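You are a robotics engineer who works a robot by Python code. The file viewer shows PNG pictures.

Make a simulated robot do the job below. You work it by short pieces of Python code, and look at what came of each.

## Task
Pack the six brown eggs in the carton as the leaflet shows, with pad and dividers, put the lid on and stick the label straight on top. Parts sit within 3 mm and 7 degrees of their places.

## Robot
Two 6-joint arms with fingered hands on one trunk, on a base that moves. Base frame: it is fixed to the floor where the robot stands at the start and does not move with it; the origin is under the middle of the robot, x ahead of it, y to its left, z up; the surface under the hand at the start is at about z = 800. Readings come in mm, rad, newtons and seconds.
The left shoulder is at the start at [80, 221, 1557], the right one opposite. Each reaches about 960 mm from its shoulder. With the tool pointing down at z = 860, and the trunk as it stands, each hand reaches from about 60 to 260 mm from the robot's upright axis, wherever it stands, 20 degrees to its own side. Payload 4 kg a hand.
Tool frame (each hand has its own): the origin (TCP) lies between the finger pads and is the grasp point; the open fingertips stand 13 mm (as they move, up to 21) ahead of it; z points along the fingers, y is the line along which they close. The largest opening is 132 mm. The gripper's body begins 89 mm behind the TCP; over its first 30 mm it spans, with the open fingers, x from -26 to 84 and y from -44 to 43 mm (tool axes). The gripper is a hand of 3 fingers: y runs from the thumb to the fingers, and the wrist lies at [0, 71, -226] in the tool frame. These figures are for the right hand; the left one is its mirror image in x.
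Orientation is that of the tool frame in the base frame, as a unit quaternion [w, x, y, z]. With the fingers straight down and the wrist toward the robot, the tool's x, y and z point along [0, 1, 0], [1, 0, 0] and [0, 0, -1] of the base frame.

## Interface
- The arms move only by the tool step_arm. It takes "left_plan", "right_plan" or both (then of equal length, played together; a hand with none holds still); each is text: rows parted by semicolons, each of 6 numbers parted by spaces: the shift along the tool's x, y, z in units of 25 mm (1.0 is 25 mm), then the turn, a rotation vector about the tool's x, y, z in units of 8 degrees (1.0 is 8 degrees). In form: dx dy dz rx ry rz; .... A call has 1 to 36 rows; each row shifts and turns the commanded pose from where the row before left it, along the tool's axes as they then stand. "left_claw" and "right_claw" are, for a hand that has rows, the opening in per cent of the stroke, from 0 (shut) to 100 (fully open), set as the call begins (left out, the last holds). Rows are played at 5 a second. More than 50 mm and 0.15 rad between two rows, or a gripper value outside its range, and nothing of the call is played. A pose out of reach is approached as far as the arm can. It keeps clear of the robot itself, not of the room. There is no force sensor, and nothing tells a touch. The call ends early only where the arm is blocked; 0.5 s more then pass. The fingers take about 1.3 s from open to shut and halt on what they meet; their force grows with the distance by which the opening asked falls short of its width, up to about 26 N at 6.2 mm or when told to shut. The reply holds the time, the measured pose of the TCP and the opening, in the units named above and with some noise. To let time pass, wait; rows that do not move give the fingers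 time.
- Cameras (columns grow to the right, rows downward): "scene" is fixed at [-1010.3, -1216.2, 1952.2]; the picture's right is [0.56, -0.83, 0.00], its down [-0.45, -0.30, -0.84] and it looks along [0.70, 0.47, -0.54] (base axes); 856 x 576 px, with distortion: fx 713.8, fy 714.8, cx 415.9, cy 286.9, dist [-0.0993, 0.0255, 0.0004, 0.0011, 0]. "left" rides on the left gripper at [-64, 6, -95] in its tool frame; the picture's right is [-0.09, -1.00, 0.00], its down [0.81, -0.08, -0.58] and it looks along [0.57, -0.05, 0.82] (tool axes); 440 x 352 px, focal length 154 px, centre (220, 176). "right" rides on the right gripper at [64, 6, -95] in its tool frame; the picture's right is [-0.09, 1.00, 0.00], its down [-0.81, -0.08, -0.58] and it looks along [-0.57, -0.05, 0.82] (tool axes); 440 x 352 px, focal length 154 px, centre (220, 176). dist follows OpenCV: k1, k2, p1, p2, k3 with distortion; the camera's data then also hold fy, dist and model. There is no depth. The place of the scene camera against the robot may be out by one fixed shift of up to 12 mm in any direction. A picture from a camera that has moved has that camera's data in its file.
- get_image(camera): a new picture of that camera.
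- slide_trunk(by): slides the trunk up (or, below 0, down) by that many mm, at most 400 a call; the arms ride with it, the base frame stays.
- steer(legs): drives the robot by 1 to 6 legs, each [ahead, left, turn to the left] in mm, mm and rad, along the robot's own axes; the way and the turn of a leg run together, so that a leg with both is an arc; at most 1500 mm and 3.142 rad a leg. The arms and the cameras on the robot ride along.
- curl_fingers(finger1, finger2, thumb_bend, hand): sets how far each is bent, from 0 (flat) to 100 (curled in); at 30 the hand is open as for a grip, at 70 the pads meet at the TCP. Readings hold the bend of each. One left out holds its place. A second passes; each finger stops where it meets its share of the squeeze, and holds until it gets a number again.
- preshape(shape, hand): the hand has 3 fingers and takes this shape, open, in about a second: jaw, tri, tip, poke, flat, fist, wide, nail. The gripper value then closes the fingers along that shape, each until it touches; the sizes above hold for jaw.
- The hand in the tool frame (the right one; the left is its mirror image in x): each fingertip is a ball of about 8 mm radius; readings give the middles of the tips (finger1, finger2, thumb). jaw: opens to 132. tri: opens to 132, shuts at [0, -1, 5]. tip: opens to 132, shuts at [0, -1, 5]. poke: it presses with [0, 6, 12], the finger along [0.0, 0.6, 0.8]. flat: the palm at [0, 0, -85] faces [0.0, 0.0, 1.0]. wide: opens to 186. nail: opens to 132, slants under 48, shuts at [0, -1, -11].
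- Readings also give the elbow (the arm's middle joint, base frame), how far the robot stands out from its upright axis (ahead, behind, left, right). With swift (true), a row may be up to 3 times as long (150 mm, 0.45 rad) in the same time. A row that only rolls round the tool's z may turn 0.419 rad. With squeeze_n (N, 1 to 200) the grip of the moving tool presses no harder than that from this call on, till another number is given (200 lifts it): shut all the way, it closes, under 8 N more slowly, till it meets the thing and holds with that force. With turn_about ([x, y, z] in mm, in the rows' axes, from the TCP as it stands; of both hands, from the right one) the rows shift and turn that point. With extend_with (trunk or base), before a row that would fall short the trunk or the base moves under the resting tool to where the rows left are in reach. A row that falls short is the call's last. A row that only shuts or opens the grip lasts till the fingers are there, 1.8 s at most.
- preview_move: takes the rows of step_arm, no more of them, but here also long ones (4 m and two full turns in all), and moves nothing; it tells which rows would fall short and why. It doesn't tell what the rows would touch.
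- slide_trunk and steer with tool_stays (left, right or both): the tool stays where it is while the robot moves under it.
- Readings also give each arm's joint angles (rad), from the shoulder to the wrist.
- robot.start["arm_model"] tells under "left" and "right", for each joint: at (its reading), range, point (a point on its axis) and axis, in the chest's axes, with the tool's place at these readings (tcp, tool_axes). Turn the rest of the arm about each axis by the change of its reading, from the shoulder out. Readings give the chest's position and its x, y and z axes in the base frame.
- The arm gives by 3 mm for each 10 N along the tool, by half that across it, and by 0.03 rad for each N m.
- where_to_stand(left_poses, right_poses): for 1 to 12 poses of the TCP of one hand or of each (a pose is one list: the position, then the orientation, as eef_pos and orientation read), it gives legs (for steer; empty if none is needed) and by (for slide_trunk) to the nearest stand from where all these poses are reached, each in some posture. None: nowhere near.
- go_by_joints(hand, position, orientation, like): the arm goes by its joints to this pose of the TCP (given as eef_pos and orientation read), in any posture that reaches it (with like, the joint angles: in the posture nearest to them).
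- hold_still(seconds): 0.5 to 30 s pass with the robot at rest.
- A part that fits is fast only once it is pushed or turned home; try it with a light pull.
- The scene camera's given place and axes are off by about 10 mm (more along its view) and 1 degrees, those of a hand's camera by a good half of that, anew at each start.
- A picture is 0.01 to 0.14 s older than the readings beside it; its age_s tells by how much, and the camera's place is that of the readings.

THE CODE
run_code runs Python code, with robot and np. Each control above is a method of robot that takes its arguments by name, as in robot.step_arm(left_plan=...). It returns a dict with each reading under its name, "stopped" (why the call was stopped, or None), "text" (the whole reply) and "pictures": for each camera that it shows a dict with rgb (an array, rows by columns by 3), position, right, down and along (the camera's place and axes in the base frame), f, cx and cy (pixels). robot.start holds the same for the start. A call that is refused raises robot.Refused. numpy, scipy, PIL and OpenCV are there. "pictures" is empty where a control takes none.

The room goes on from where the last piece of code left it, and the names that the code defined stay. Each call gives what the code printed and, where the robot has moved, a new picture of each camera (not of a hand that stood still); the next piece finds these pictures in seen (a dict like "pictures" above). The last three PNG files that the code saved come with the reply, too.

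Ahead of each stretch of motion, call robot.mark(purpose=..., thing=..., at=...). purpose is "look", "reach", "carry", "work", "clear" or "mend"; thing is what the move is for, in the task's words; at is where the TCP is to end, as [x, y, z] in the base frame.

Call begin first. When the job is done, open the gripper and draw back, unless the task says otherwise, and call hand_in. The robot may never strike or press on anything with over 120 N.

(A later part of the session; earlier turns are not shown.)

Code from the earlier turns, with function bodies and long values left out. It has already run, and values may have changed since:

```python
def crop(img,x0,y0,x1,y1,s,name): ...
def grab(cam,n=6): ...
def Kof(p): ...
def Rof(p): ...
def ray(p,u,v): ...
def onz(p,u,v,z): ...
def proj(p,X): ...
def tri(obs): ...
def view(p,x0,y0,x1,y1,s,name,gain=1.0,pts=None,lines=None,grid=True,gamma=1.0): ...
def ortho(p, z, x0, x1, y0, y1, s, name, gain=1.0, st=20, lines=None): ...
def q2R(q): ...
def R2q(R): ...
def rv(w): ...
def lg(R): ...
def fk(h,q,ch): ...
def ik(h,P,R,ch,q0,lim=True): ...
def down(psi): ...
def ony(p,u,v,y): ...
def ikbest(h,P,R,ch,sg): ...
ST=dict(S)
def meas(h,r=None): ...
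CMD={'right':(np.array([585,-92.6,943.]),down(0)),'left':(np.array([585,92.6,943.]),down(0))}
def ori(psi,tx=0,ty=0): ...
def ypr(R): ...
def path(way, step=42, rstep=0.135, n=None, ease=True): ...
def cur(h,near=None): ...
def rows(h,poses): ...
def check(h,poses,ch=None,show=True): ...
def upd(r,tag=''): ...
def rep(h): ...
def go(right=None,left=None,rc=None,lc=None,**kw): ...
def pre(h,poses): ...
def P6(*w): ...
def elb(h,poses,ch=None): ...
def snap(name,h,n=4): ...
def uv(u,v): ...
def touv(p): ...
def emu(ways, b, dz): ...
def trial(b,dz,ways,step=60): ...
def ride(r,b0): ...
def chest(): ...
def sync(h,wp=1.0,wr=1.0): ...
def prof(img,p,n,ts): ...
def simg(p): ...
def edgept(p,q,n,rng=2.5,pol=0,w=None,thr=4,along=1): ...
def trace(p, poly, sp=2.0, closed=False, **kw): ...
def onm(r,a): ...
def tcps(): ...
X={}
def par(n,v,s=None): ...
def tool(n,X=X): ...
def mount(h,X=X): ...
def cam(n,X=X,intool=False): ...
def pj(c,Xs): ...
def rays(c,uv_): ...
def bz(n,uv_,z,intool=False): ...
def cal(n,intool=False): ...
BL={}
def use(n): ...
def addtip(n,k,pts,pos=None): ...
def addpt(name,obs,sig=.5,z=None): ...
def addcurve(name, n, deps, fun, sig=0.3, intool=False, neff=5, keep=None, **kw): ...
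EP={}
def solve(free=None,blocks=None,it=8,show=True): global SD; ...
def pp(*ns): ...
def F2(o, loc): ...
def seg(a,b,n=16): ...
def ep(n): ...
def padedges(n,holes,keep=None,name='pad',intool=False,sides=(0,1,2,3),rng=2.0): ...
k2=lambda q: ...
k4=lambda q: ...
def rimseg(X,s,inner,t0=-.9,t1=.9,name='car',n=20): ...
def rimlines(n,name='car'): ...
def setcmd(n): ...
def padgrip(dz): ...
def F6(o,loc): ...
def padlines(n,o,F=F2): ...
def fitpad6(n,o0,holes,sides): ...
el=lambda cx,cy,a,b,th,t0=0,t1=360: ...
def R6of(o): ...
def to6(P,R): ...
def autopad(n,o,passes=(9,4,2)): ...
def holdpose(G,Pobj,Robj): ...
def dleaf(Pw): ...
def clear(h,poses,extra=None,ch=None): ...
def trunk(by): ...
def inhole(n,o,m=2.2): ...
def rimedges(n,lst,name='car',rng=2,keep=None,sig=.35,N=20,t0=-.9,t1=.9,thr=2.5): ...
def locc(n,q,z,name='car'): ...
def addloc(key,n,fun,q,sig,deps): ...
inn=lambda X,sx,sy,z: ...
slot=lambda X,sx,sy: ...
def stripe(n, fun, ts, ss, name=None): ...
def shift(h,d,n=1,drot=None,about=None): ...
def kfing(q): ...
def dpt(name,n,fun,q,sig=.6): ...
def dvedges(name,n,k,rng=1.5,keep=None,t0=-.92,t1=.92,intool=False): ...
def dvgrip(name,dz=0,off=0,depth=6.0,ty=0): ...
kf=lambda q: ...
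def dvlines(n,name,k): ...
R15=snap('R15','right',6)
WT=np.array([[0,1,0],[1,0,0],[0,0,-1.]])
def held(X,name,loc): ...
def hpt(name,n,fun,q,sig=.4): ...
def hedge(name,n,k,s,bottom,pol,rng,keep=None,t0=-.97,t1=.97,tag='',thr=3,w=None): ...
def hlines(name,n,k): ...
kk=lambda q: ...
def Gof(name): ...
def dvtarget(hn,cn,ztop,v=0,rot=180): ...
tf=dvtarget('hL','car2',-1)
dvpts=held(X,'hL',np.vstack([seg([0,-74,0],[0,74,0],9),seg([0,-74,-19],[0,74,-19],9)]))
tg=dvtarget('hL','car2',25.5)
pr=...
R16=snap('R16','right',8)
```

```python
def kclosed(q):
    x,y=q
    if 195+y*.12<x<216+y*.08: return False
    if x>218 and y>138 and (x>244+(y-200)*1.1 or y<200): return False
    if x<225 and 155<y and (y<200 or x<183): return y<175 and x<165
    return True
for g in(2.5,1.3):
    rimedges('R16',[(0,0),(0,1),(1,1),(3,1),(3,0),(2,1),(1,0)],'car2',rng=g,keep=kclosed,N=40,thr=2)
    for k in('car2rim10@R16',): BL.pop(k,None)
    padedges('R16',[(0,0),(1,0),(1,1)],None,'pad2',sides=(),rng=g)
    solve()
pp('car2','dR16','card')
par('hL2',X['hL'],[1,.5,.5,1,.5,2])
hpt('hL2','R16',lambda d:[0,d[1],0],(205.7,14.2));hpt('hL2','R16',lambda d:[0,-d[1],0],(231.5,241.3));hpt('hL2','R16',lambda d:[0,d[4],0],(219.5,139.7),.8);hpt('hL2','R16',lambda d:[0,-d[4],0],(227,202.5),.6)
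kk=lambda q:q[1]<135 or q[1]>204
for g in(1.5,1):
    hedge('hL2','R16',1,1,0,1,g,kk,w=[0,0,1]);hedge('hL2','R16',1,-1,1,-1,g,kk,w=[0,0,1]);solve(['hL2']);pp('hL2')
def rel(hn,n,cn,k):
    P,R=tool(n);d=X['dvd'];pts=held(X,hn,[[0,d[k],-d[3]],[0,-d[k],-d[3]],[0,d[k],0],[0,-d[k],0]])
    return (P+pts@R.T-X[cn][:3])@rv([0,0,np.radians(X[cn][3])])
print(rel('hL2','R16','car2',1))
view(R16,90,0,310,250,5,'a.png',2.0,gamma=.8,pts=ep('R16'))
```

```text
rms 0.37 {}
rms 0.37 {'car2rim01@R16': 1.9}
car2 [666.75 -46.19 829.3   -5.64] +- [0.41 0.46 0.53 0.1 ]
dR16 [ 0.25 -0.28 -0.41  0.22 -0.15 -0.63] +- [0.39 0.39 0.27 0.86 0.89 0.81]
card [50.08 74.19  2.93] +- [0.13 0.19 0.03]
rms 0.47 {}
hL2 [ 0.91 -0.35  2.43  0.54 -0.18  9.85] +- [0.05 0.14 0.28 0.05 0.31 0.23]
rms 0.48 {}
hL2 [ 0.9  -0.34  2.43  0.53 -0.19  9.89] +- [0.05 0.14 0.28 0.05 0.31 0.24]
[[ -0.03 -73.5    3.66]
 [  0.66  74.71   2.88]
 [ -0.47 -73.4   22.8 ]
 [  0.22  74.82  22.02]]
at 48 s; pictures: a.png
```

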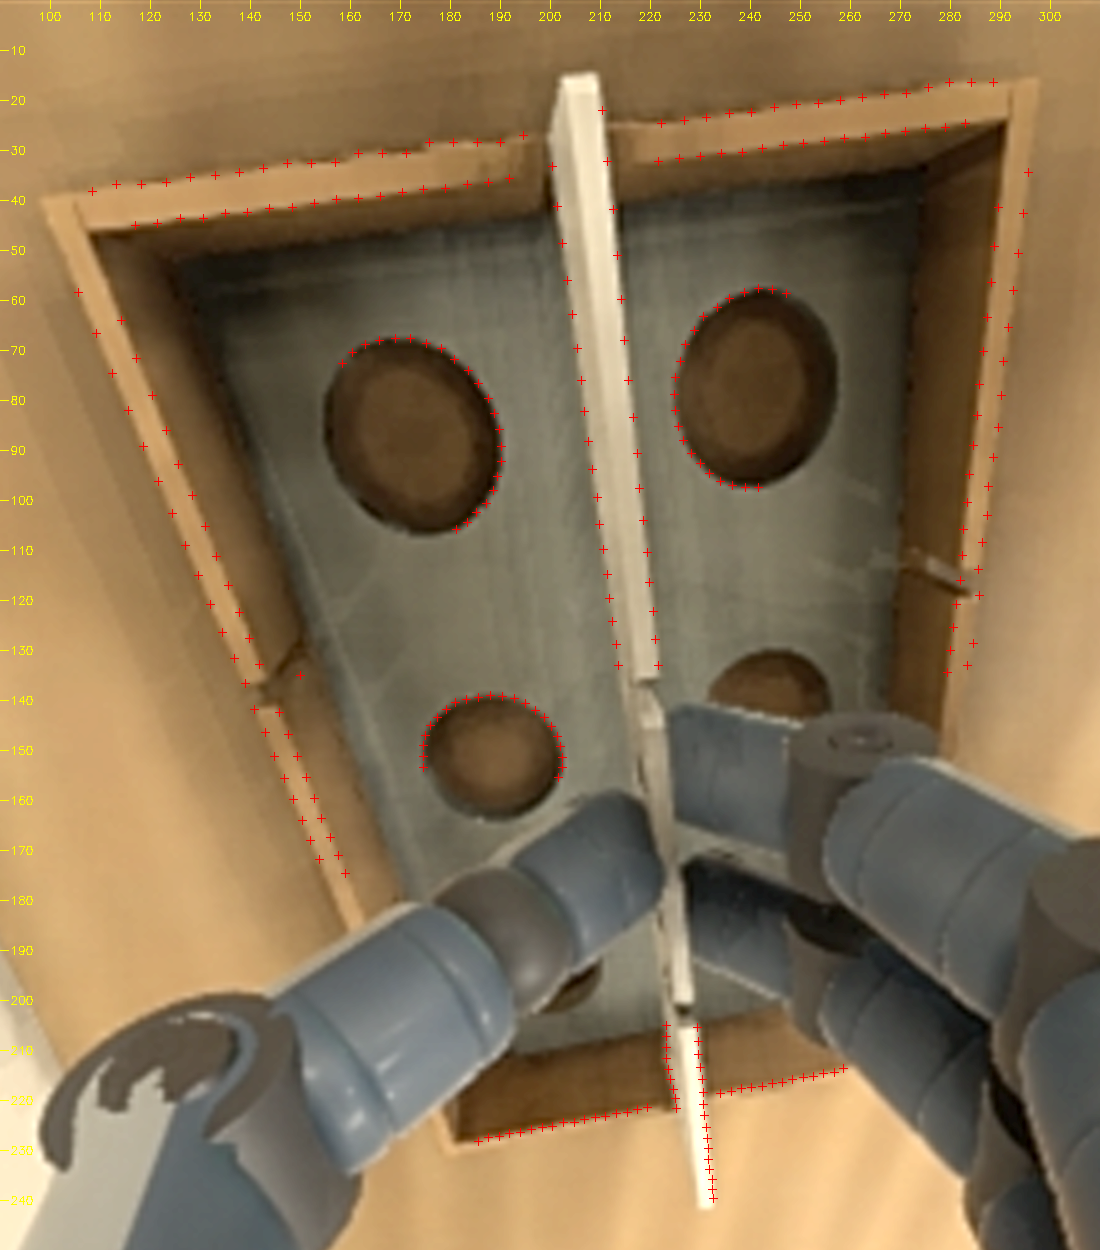

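```python
X['hL2'][5]=9.4;X['hL2'][0]-=.03
setcmd('R16')
t1=dvtarget('hL2','car2',19.15+1.2);t2=dvtarget('hL2','car2',19.15-2.5)
print(np.array(t1)-cur('right',170))
r=go([P6(*t1),P6(*t1),P6(*dvtarget('hL2','car2',19.15-.7)),P6(*t2)]);print(ST['right_fingertips'])
R17=snap('R17','right',8);use('R17')
for g in(2.5,1.3):
    rimedges('R17',[(0,0),(0,1),(1,1),(3,1),(3,0),(2,1)],'car2',rng=g,keep=kclosed,N=40,thr=2);solve(['dR17'])
pp('dR17');print(rel('hL2','R17','car2',1))
view(R17,120,0,330,260,5,'a.png',2.0,gamma=.8,lines=hlines('hL2','R17',1)[:1])
```

```text
[-0.01 -0.7  -2.06  0.31 -0.84 -0.3 ]
right t 50.1 meas [666.5 -46.6 843.9] [173.53  -9.4    0.53] | meas-cmd [-0.67 -0.    0.49] [-0.24  0.03 -0.24] | w 0.3 bend [71.0, 71.0, 73.0] q [-0.724, 0.382, 0.0, 0.929, -0.375, -0.888, -2.388] chest [170.7, -31.1, 1536.8] stopped None
[[11.6, 6.3, 5.3], [-11.9, 6.4, 4.9], [-0.2, -7.0, 3.9]]
rms 0.33 {}
rms 0.43 {}
dR17 [ 0.2   0.41 -0.82 -0.19  0.03  0.26] +- [0.07 0.05 0.1  0.83 0.88 0.73]
[[ -0.52 -73.82  -2.39]
 [  0.02  74.4   -2.87]
 [ -0.53 -73.76  16.75]
 [  0.01  74.46  16.27]]
at 50 s; pictures: scene, right, a.png
```

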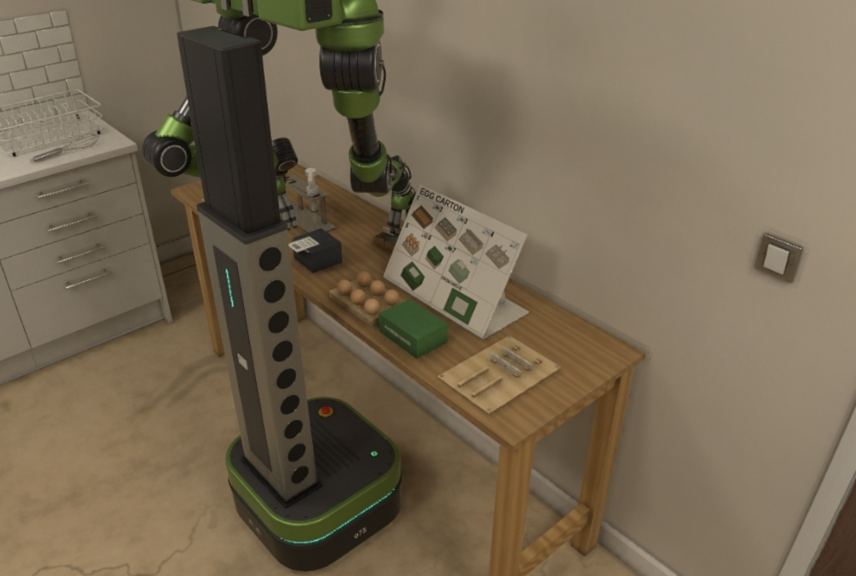

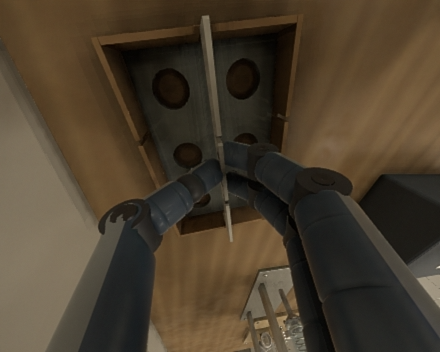

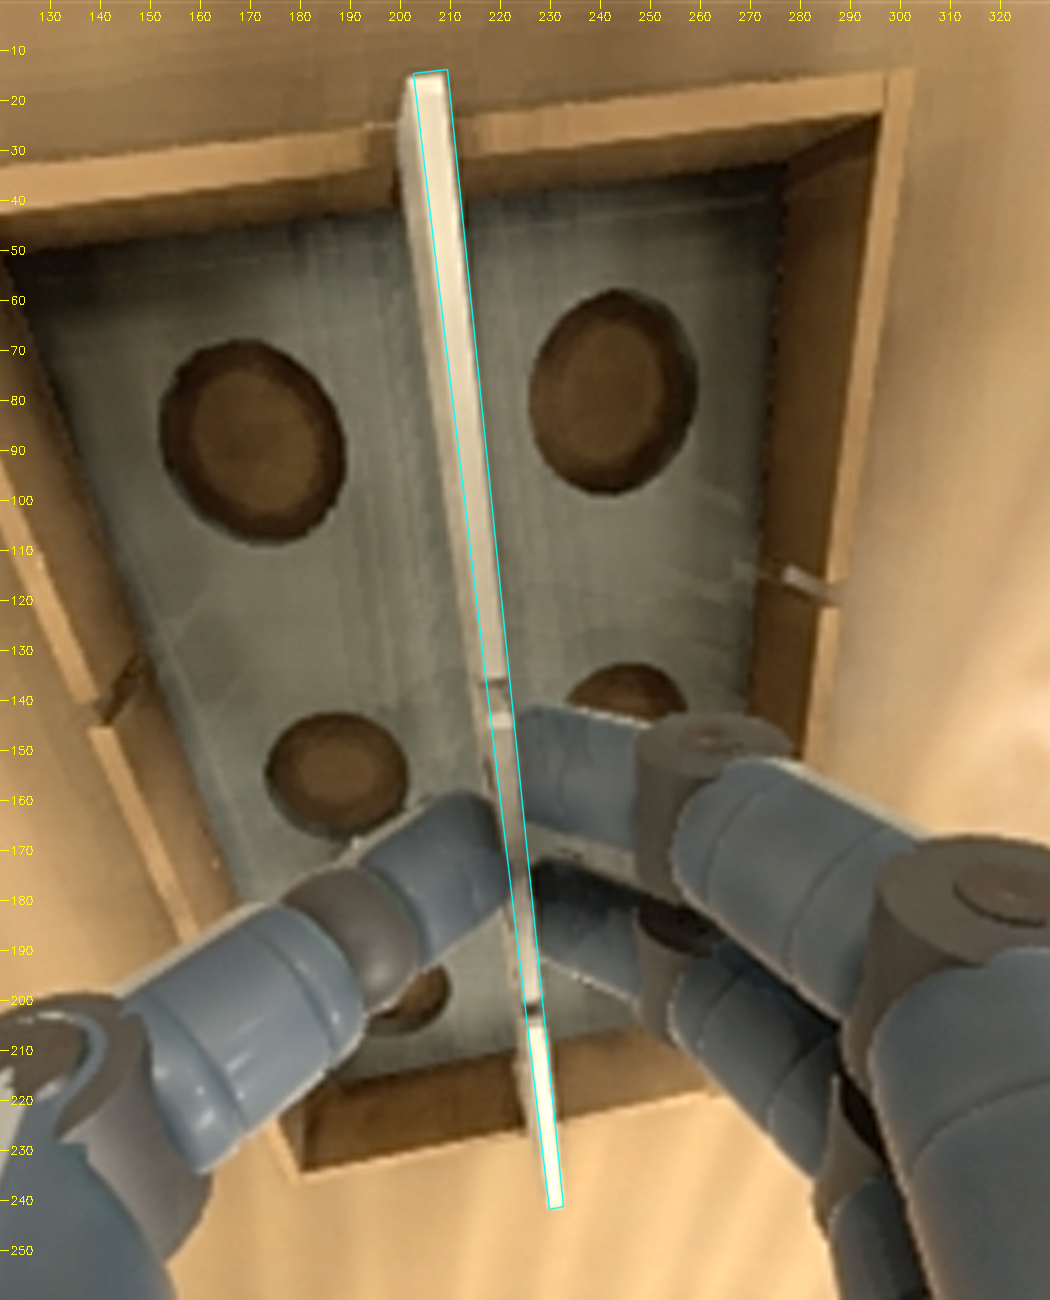

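```python
robot.mark(purpose='work',thing='long divider',at=list(CMD['right'][0]-[0,0,19]))
r=go(shift('right',[0.2,0,-19.3],5));print(ST['right_fingertips'])
R18=snap('R18','right',8);use('R18')
par('car3',X['car2']);BL['carz3']=(['car','car3'],lambda X:np.array([(X['car3'][2]-X['car'][2])/.05]))
for g in(3,1.3):
    rimedges('R18',[(0,0),(0,1),(1,1),(3,1),(3,0),(2,1)],'car3',rng=g,keep=kclosed,N=40,thr=2);solve(['dR18','car3'])
pp('dR18','car3');print(rel('hL2','R18','car3',1))
view(R18,60,0,340,270,4.5,'a.png',2.0,gamma=.8,lines=hlines('hL2','R18',1)[:1],pts=ep('R18'))
```

```text
right t 51.7 meas [668.2 -46.6 826.5] [173.54  -9.32   0.45] | meas-cmd [ 0.83 -0.    2.39] [-0.17 -0.06 -0.24] | w 0.3 bend [71.0, 71.0, 73.0] q [-0.721, 0.419, 0.0, 0.815, -0.4, -0.815, -2.353] chest [169.1, -30.5, 1537.1] stopped None
[[11.6, 6.3, 5.3], [-11.9, 6.4, 4.9], [-0.2, -7.0, 3.9]]
rms 0.56 {'car3rim01@R18': 2.1}
rms 0.36 {}
dR18 [-0.    0.   -0.37 -0.3   0.1  -0.  ] +- [0.55 0.55 0.09 0.78 0.88 0.9 ]
car3 [667.62 -45.79 829.3   -5.74] +- [0.55 0.55 0.05 0.08]
[[ -0.02 -75.37 -19.52]
 [  0.41  72.84 -19.87]
 [ -0.05 -75.33  -0.38]
 [  0.38  72.89  -0.72]]
at 52 s; pictures: scene, right, a.png
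```

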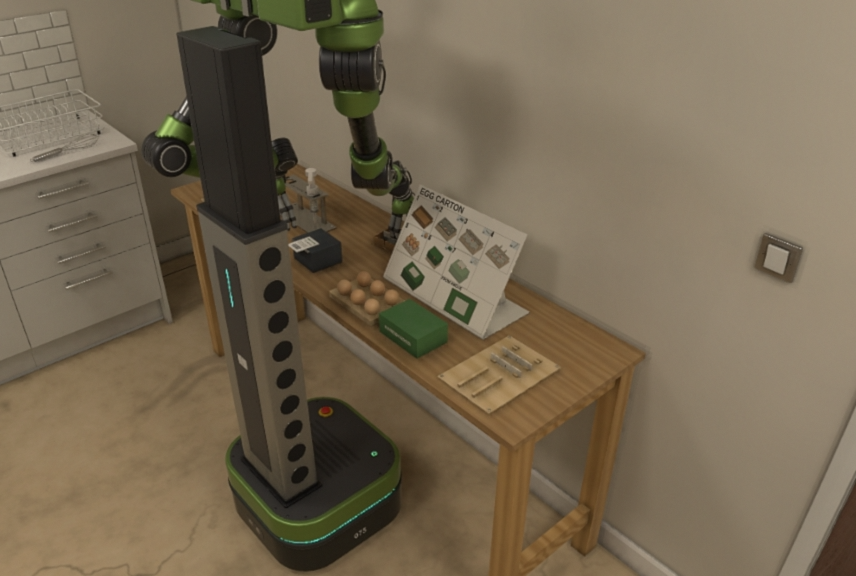

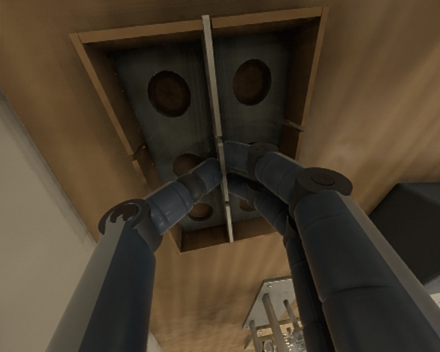

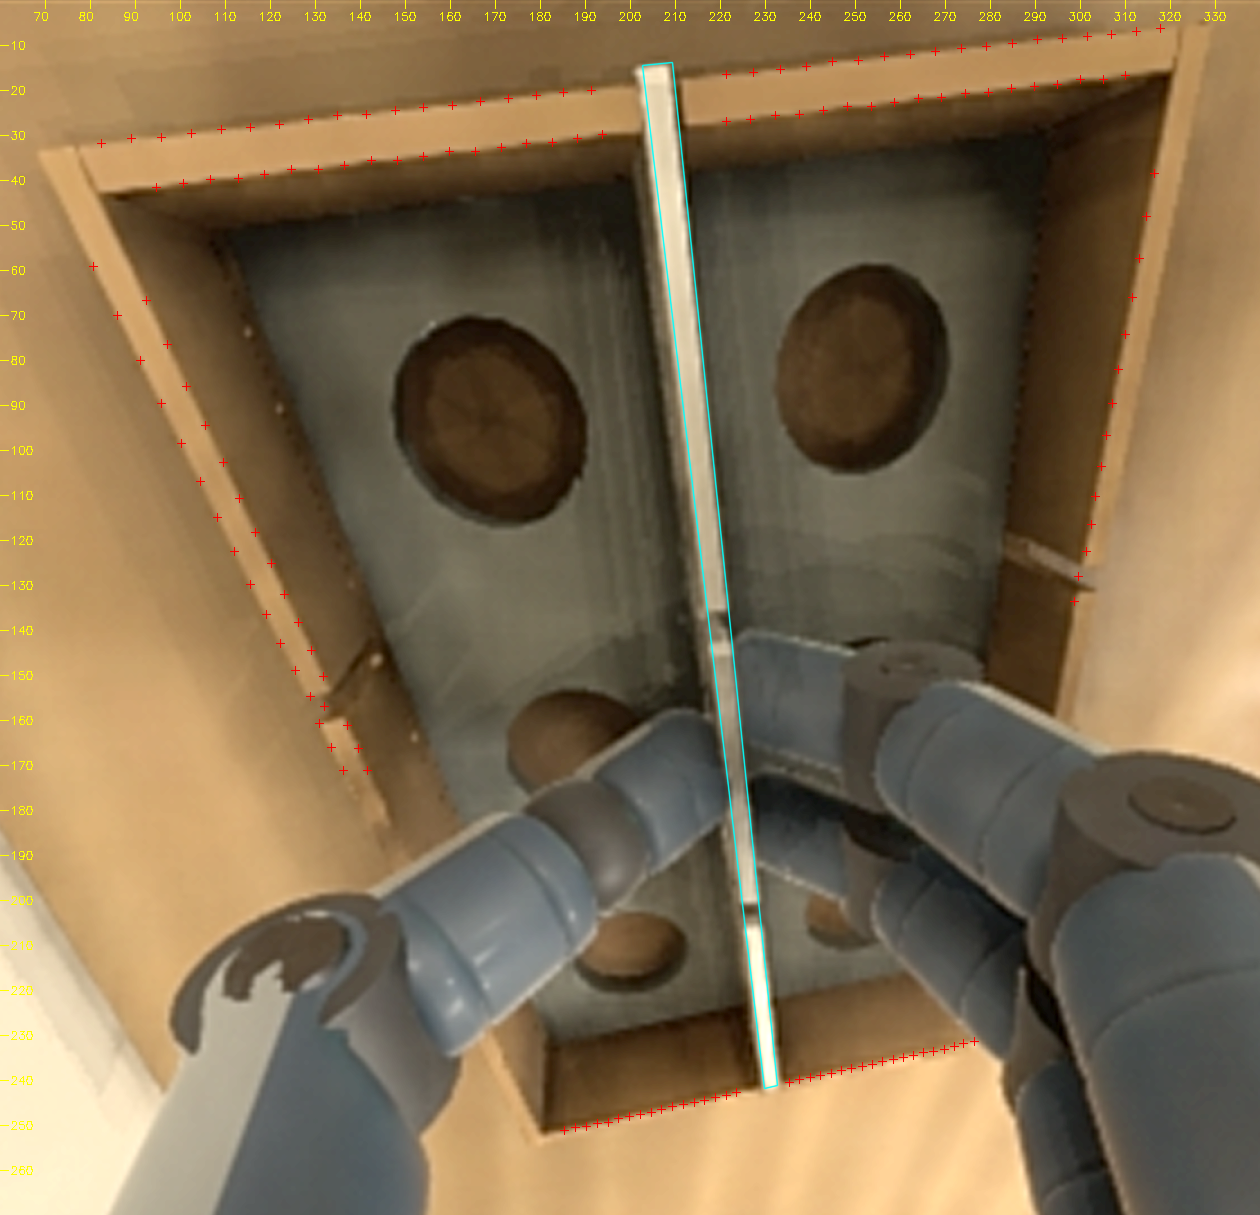

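```python
vv=rv([0,0,np.radians(X['car3'][3])])[:,1]
r=go(shift('right',[0,0,3.0])+shift('right',np.array([0,0,3.0])+.8*vv))
def fitcar(n,name,prev,lst=[(0,0),(0,1),(1,1),(3,1),(3,0),(2,1)],keep=kclosed,gs=(3,1.3)):
    use(n);par(name,X[prev].copy());BL['carz'+name]=(['car',name],lambda X:np.array([(X[name][2]-X['car'][2])/.05]))
    for g in gs:
        rimedges(n,lst,name,rng=g,keep=keep,N=40,thr=2);solve(['d'+n,name],show=g==gs[-1])
    pp(name,'d'+n)
R19=snap('R19','right',8);fitcar('R19','car4','car3');print(rel('hL2','R19','car4',1))
view(R19,60,0,340,270,4.5,'a.png',2.0,gamma=.8,lines=hlines('hL2','R19',1)[:1],pts=ep('R19'))
```

```text
right t 52.4 meas [667.5 -47.  825.9] [173.53  -9.4    0.53] | meas-cmd [ 0.05 -1.2  -1.21] [-0.24  0.03 -0.24] | w 0.3 bend [71.0, 71.0, 73.0] q [-0.723, 0.412, 0.0, 0.827, -0.398, -0.824, -2.354] chest [170.5, -30.5, 1537.9] stopped None
rms 0.2 {}
car4 [667.17 -46.3  829.29  -5.7 ] +- [0.55 0.55 0.05 0.08]
dR19 [-0.   -0.    0.5  -0.07  0.02  0.  ] +- [0.55 0.55 0.09 0.79 0.88 0.9 ]
[[ -0.42 -74.75 -19.  ]
 [  0.01  73.47 -19.53]
 [ -0.42 -74.68   0.14]
 [  0.01  73.54  -0.39]]
at 52 s; pictures: scene, a.png
```

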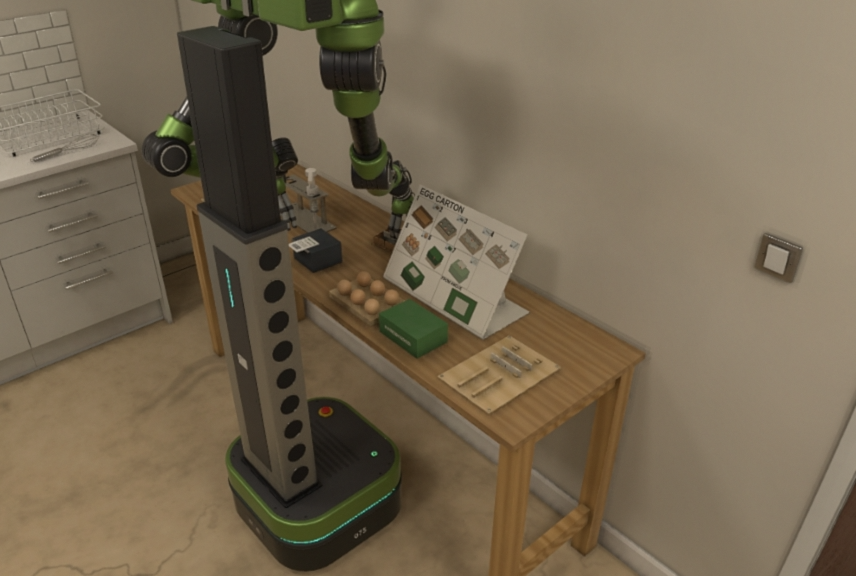

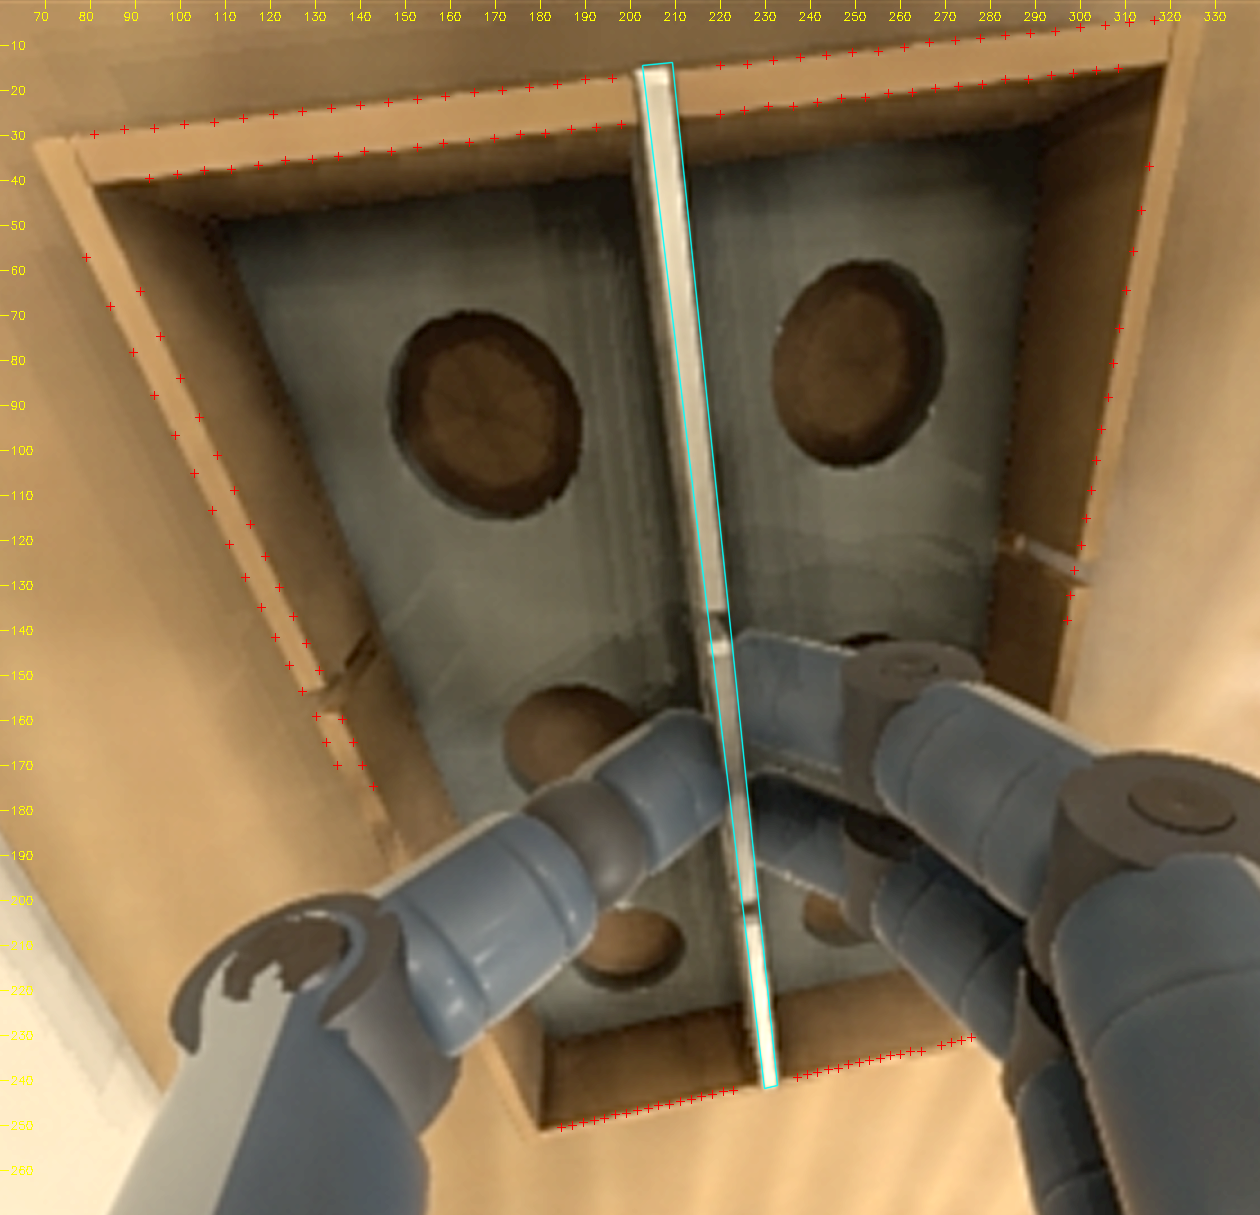

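```python
r=go(shift('right',.55*vv+[0,0,-.2]))
robot.mark(purpose='clear',thing='long divider',at=list(CMD['right'][0]+[0,0,35]))
r=go([CMD['right']],rc=9)
r=go(shift('right',[0,0,12])+shift('right',[-2,0,27])+shift('right',[-4,1,35]),rc=14)
R20=snap('R20','right',8)
kopen=lambda q:kclosed(q) and not(q[0]>225 and q[1]>136 and q[1]<200)
fitcar('R20','car5','car4',keep=kopen)
par('dvLin',np.r_[X['car5'][:2],828.8,X['car5'][3]])
for g in(2,1.2): dvedges('dvLin','R20',1,g);solve(['dvLin'],show=False)
view(R20,110,0,320,230,6,'a.png',2.0,gamma=.8,lines=dvlines('R20','dvLin',1))
pp('dvLin')
ts=np.arange(-4,4.01,.25)
for v0 in(-74.2,-24.2,24.2,74.2):
    print(v0,stripe('R20',lambda t,s:F2(X['car5'],[s,v0+t,-.5])[0],ts,np.linspace(-.5,.5,3))[:,2].round().astype(int).tolist())
```

```text
right t 52.7 meas [667.3 -46.9 825.7] [173.53  -9.4    0.53] | meas-cmd [-0.21 -1.65 -1.21] [-0.24  0.03 -0.24] | w 0.3 bend [71.0, 71.0, 73.0] q [-0.723, 0.414, 0.0, 0.824, -0.398, -0.822, -2.354] chest [170.1, -30.5, 1538.0] stopped None
right t 54.0 meas [666.5 -47.8 825.9] [173.53  -9.4    0.53] | meas-cmd [-1.01 -2.55 -1.01] [-0.24  0.03 -0.24] | w 10.9 bend [67.0, 67.0, 66.0] q [-0.723, 0.414, 0.0, 0.822, -0.398, -0.82, -2.353] chest [170.2, -30.5, 1538.0] stopped None
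right t 55.2 meas [664.  -44.2 861.6] [173.54  -9.41   0.37] | meas-cmd [ 0.49  0.05 -0.31] [-0.08  0.02 -0.25] | w 18.6 bend [64.0, 65.0, 64.0] q [-0.73, 0.354, 0.0, 1.028, -0.358, -0.956, -2.414] chest [170.2, -30.5, 1538.0] stopped None
rms 0.19 {}
car5 [667.76 -45.72 829.3   -5.68] +- [0.56 0.55 0.05 0.1 ]
dR20 [-0.    0.    0.06 -0.1   0.    0.  ] +- [0.55 0.55 0.14 0.86 0.89 0.9 ]
dvLin [ 715.82 -108.22 1453.79   -4.69] +- [138.7  992.23 990.91   3.34]
-74.2 [24, 24, 24, 24, 23, 23, 23, 23, 23, 21, 21, 22, 19, 19, 32, 60, 89, 98, 92, 86, 83, 83, 83, 85, 87, 87, 86, 86, 85, 85, 85, 87, 90]
-24.2 [68, 68, 68, 68, 68, 68, 65, 58, 46, 33, 24, 22, 25, 30, 34, 36, 37, 36, 37, 40, 47, 57, 66, 73, 79, 81, 80, 79, 76, 74, 71, 69, 68]
24.2 [84, 83, 80, 77, 72, 66, 59, 53, 47, 43, 41, 40, 40, 40, 40, 40, 40, 40, 41, 44, 49, 54, 59, 63, 66, 69, 71, 75, 80, 86, 92, 97, 100]
74.2 [116, 115, 114, 113, 113, 112, 112, 112, 112, 111, 109, 106, 101, 95, 87, 80, 72, 65, 59, 54, 51, 49, 48, 48, 48, 48, 49, 49, 50, 50, 51, 51, 51]
at 55 s; pictures: scene, right, a.png
```

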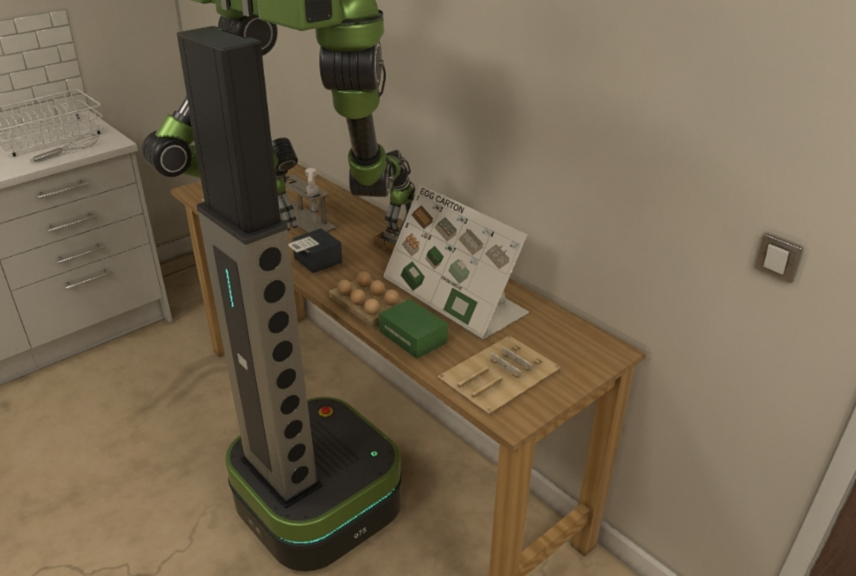

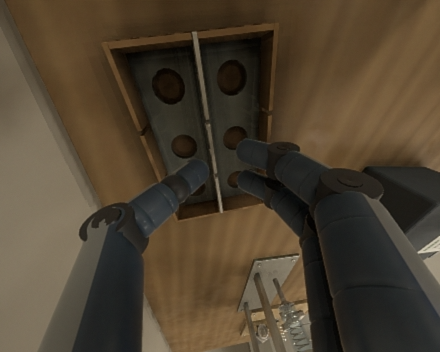

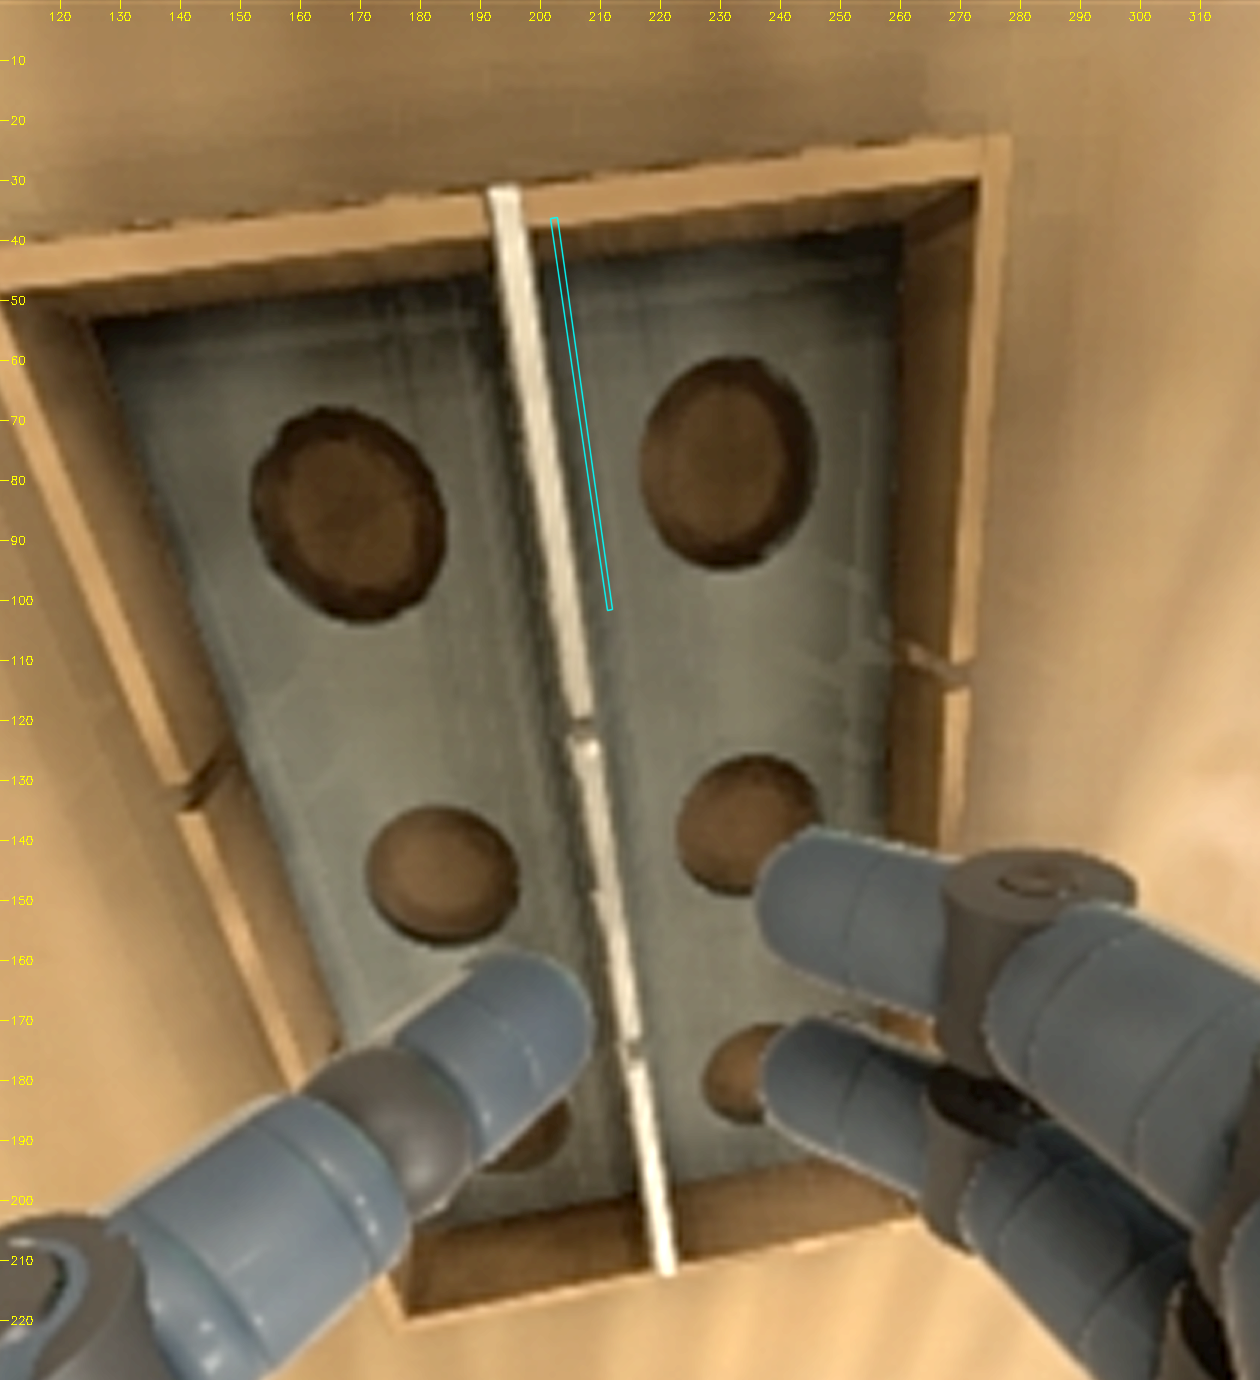

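```python
for k in [k for k in BL if k.startswith('dvLin')]: BL.pop(k);EP.pop(k,None)
X.pop('dvLin')
def trin(obs):
    A=np.zeros((3,3));b=np.zeros(3)
    for n,u,v in obs:
        c=cam(n);r=rays(c,[u,v])[0];M=np.eye(3)-np.outer(r,r);A+=M;b+=M@c[0]
    x=np.linalg.solve(A,b);return x,[(pj(cam(n),x)[0]-[u,v]).round(1).tolist() for n,u,v in obs]
for nm,obs in(('dv2',[('R5',332.5,40),('R8',338.3,74)]),('dv2',[('R5',332.3,65),('R8',335.3,94.7),('R6',399,24.5)]),('dv1',[('R5',280,87),('R6',315.5,60)]),('dv1',[('R5',276.3,65.5),('R6',314,25),('R2',424,45.5)])):
    x,e=trin(obs);print(nm,(x-X[nm][:3])@rv([0,0,np.radians(X[nm][3])]),e)
tg=holdpose(Gof('hL2'),F2(X['car5'],[-24,24.2,0])[0],rv([0,0,np.radians(X['car5'][3]+90)]));print(tg)
for dz in(0,-20,-40):
    ch=chest();ch[2]+=dz
    print(dz,[ikbest('right',np.array(tg[:3])+[0,0,h],ori(*tg[3:]),ch,1)[1].round(2) for h in(0,25,60)],ikbest('right',tg[:3],ori(*tg[3:]),ch,1)[0])
```

```text
dv2 [ -2.38  45.09 -23.23] [[-0.2, 0.2], [0.2, -0.1]]
dv2 [ -8.53  30.47 -11.9 ] [[0.0, 0.2], [0.2, 0.2], [-0.4, -0.6]]
dv1 [ -7.82  30.36 -13.26] [[0.0, 0.0], [-0.0, -0.0]]
dv1 [ -6.81  46.   -16.7 ] [[0.3, -0.5], [-1.0, 0.5], [0.2, 0.2]]
[np.float64(645.8744763474688), np.float64(-19.689991959541292), np.float64(826.7620464565705), np.float64(83.7664731029534), np.float64(-9.39776978521913), np.float64(0.2827005997024879)]
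0 [np.float64(-0.19), np.float64(0.19), np.float64(0.31)] [-0.79  0.72  0.    0.26 -0.42 -1.35 -0.75]
-20 [np.float64(0.15), np.float64(0.33), np.float64(0.24)] [-0.79  0.58  0.    0.6  -0.41 -1.53 -0.83]
-40 [np.float64(0.3), np.float64(0.29), np.float64(0.18)] [-0.79  0.53  0.    0.75 -0.41 -1.62 -0.88]
at 55 s; pictures: none, as the robot has not moved
```

```python
setcmd('R20')
hv=dvgrip('dv2',32,23.3,5.0)
pr=path([cur('right',170),[630,-20,893,166,-5,0],uv(470,95)+[915,138,0,0],uv(430,-130)+[915,100,0,0],uv(440,-290)+[915,48,0,0],uv(445,-410)+[900,12,0,0],uv(465,-510)+[875,-10,0,0],hv],step=46,rstep=.145)
check('right',pr);clear('right',pr);t=robot.preview_move(right_plan=rows('right',pr))['text'];print(t)
if 'every row' in t:
    robot.mark(purpose='reach',thing='short divider',at=dvgrip('dv2',0,23.3,5)[:3])
    r=go(pr,rc=12)
    R21=snap('R21','right',6);use('R21')
    kf=lambda q:q[1]<133 or 212<q[0]<230
    for g in(4,1.5):
        dvedges('dv2','R21',2,g,keep=kf);dvedges('dv1','R21',2,g,keep=lambda q:q[1]<150);solve(['dR21'])
    pp('dR21')
    view(R21,100,0,300,260,4.5,'a.png',1.3,pts=ep('R21'),lines=dvlines('R21','dv2',2))
```

```text
right 26 0.68/6 0.86/5 0.72/5 0.58/5 0.43/5 0.31/5 0.23/5 0.20/5 0.20/5 0.22/5 0.25/5 0.25/5 0.25/5 0.24/5 0.23/5 0.21/5 0.19/5 0.18/5 0.16/5 0.14/5 0.12/5 0.10/5 0.09/5 0.09/5 0.10/5 0.11/5 [ 0.81  0.17  0.    1.23 -0.51 -1.9  -0.84]
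leaflet gap [60, 38, 44, 76, 66, 64, 62, 71, 77, 81, 80, 79, 78, 76, 74, 72, 71, 64, 57, 50, 42, 33, 23, 44, 68, 58] wall gap 54.0
every row is in reach
right fingertips at the last pose, as now bent (base frame): [[349.0, -620.0, 850.0], [343.0, -643.0, 850.0], [312.0, -622.0, 851.0]]
right t 61.8 meas [ 330.3 -628.3  853.8] [-15.78   0.23   0.46] | meas-cmd [ 1.94 -3.79 -3.87] [ 0.5   0.09 -0.04] | w 15.6 bend [65.0, 65.0, 65.0] q [0.819, 0.178, 0.0, 1.229, -0.506, -1.899, -0.846] chest [169.2, -32.1, 1536.0] stopped None
rms 0.38 {}
rms 0.35 {}
dR21 [-0.5   0.14  0.59  0.07  0.09  0.27] +- [0.17 0.53 0.28 0.9  0.9  0.86]
at 62 s; pictures: scene, right, a.png
```

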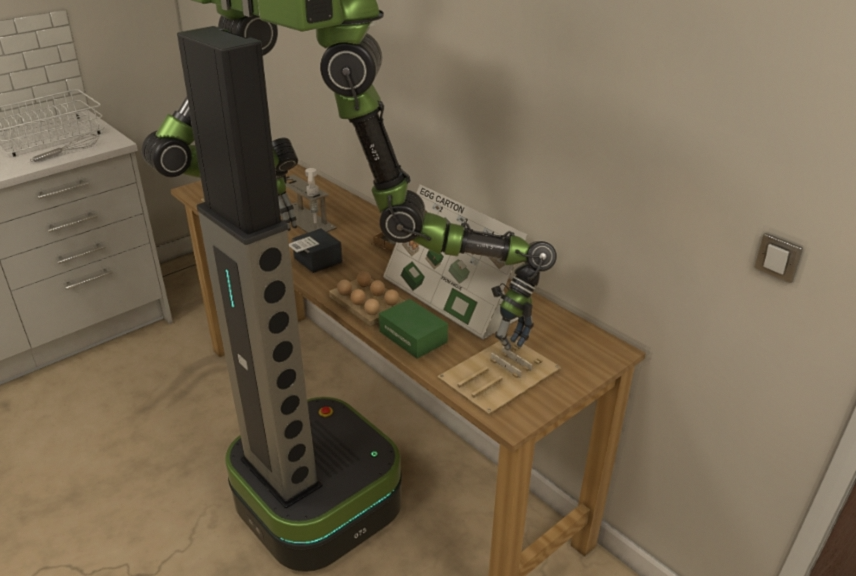

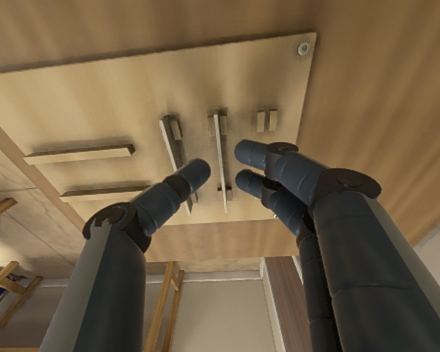

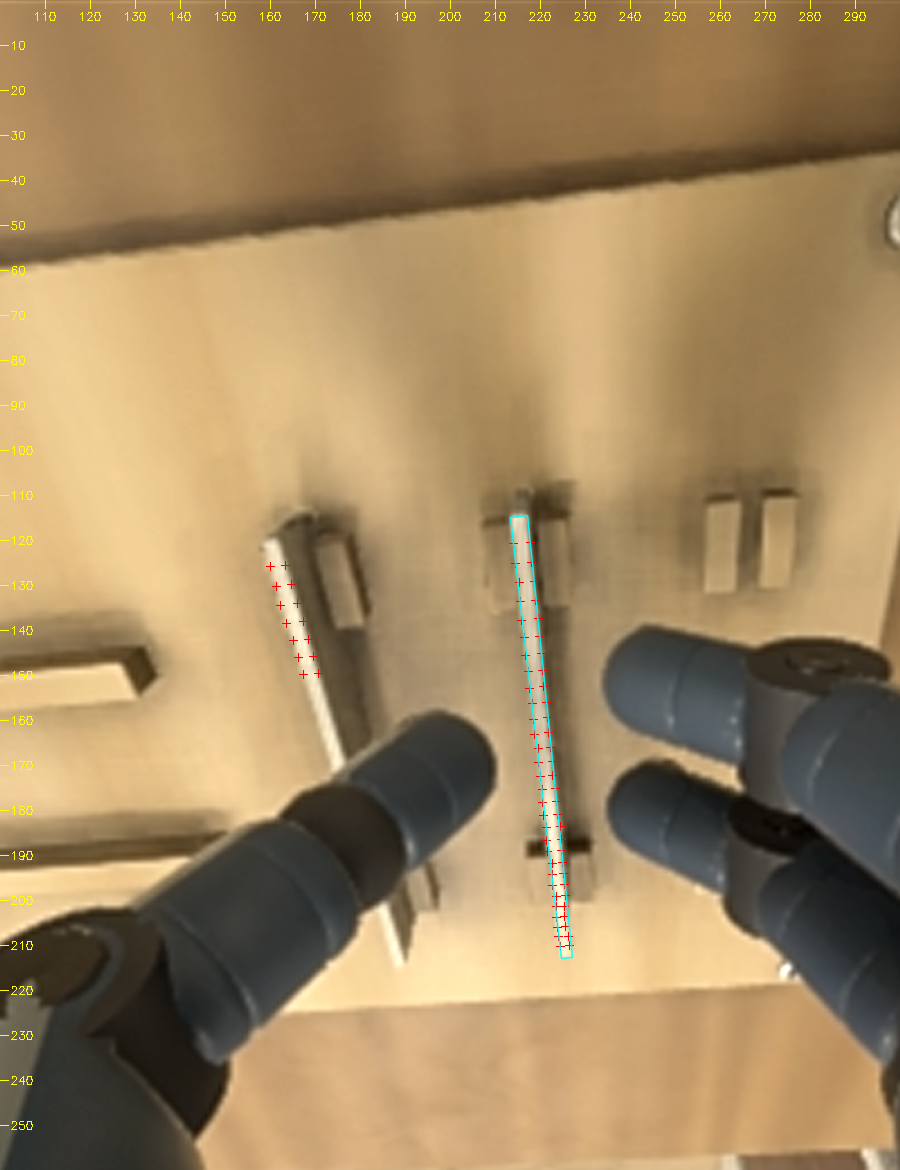

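```python
dpt('dv2','R21',lambda d:[0,d[2],0],(215.3,114.3),.4);dpt('dv2','R21',lambda d:[0,-d[2],0],(226,213),.5);dpt('dv1','R21',lambda d:[0,d[2],0],(160.3,120.3),.5);dpt('dv1','R21',lambda d:[0,-d[2],0],(189.3,214.3),.6)
solve(['dR21','dv1','dv2']);pp('dv2','dv1')
setcmd('R21');trunk(-20)
a=dvgrip('dv2',0,23.3,5.0);a[0]+=.3
r=go(path([cur('right'),a],step=8))
r=go([CMD['right']],rc=0);print(ST['right_fingertips'])
robot.mark(purpose='carry',thing='short divider',at=[646,-20,827])
r=go(shift('right',[0,0,8])+shift('right',[0,0,20])+shift('right',[0,0,30]));print(ST['right_fingertips'])
R22=snap('R22','right',6);use('R22')
view(R22,170,90,280,260,7,'a.png',1.3)
```

```text
rms 0.34 {}
dv2 [ 322.03 -646.89  825.81  -15.77] +- [0.06 0.16 0.06 0.07]
dv1 [ 283.47 -636.03  825.81  -15.74] +- [0.06 0.17 0.05 0.08]
right t 62.6 meas [ 328.7 -628.6  835.4] [-15.78   0.23   0.46] | meas-cmd [-0.91 -0.16  0.64] [-0.01 -0.02 -0.04] | w 15.6 bend [65.0, 65.0, 65.0] q [0.819, 0.176, 0.0, 1.232, -0.506, -1.901, -0.846] chest [169.2, -33.0, 1516.2] stopped None
right t 63.5 meas [ 328.9 -623.3  826. ] [-15.69  -0.16   0.02] | meas-cmd [0.24 1.17 0.39] [-0.02 -0.16  0.08] | w 15.6 bend [65.0, 65.0, 65.0] q [0.815, 0.168, 0.0, 1.213, -0.499, -1.871, -0.827] chest [169.3, -32.6, 1518.2] stopped None
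right t 64.7 meas [ 330.2 -623.4  825.2] [-15.69  -0.16   0.02] | meas-cmd [ 1.54  1.07 -0.41] [-0.02 -0.16  0.08] | w 0.1 bend [70.0, 70.0, 72.0] q [0.815, 0.169, 0.0, 1.213, -0.497, -1.871, -0.827] chest [169.6, -32.4, 1517.3] stopped None
[[12.1, 7.4, 5.1], [-12.3, 6.8, 6.0], [0.3, -4.3, 1.6]]
right t 65.8 meas [ 327.9 -622.6  856.8] [-15.69  -0.16   0.02] | meas-cmd [-0.76  1.87  1.19] [-0.02 -0.16  0.08] | w 0.1 bend [70.0, 70.0, 73.0] q [0.815, 0.143, 0.0, 1.333, -0.515, -1.955, -0.874] chest [169.3, -32.7, 1518.5] stopped None
[[12.1, 7.4, 5.1], [-12.3, 6.8, 6.0], [0.3, -4.3, 1.6]]
at 66 s; pictures: scene, right, left, a.png
```

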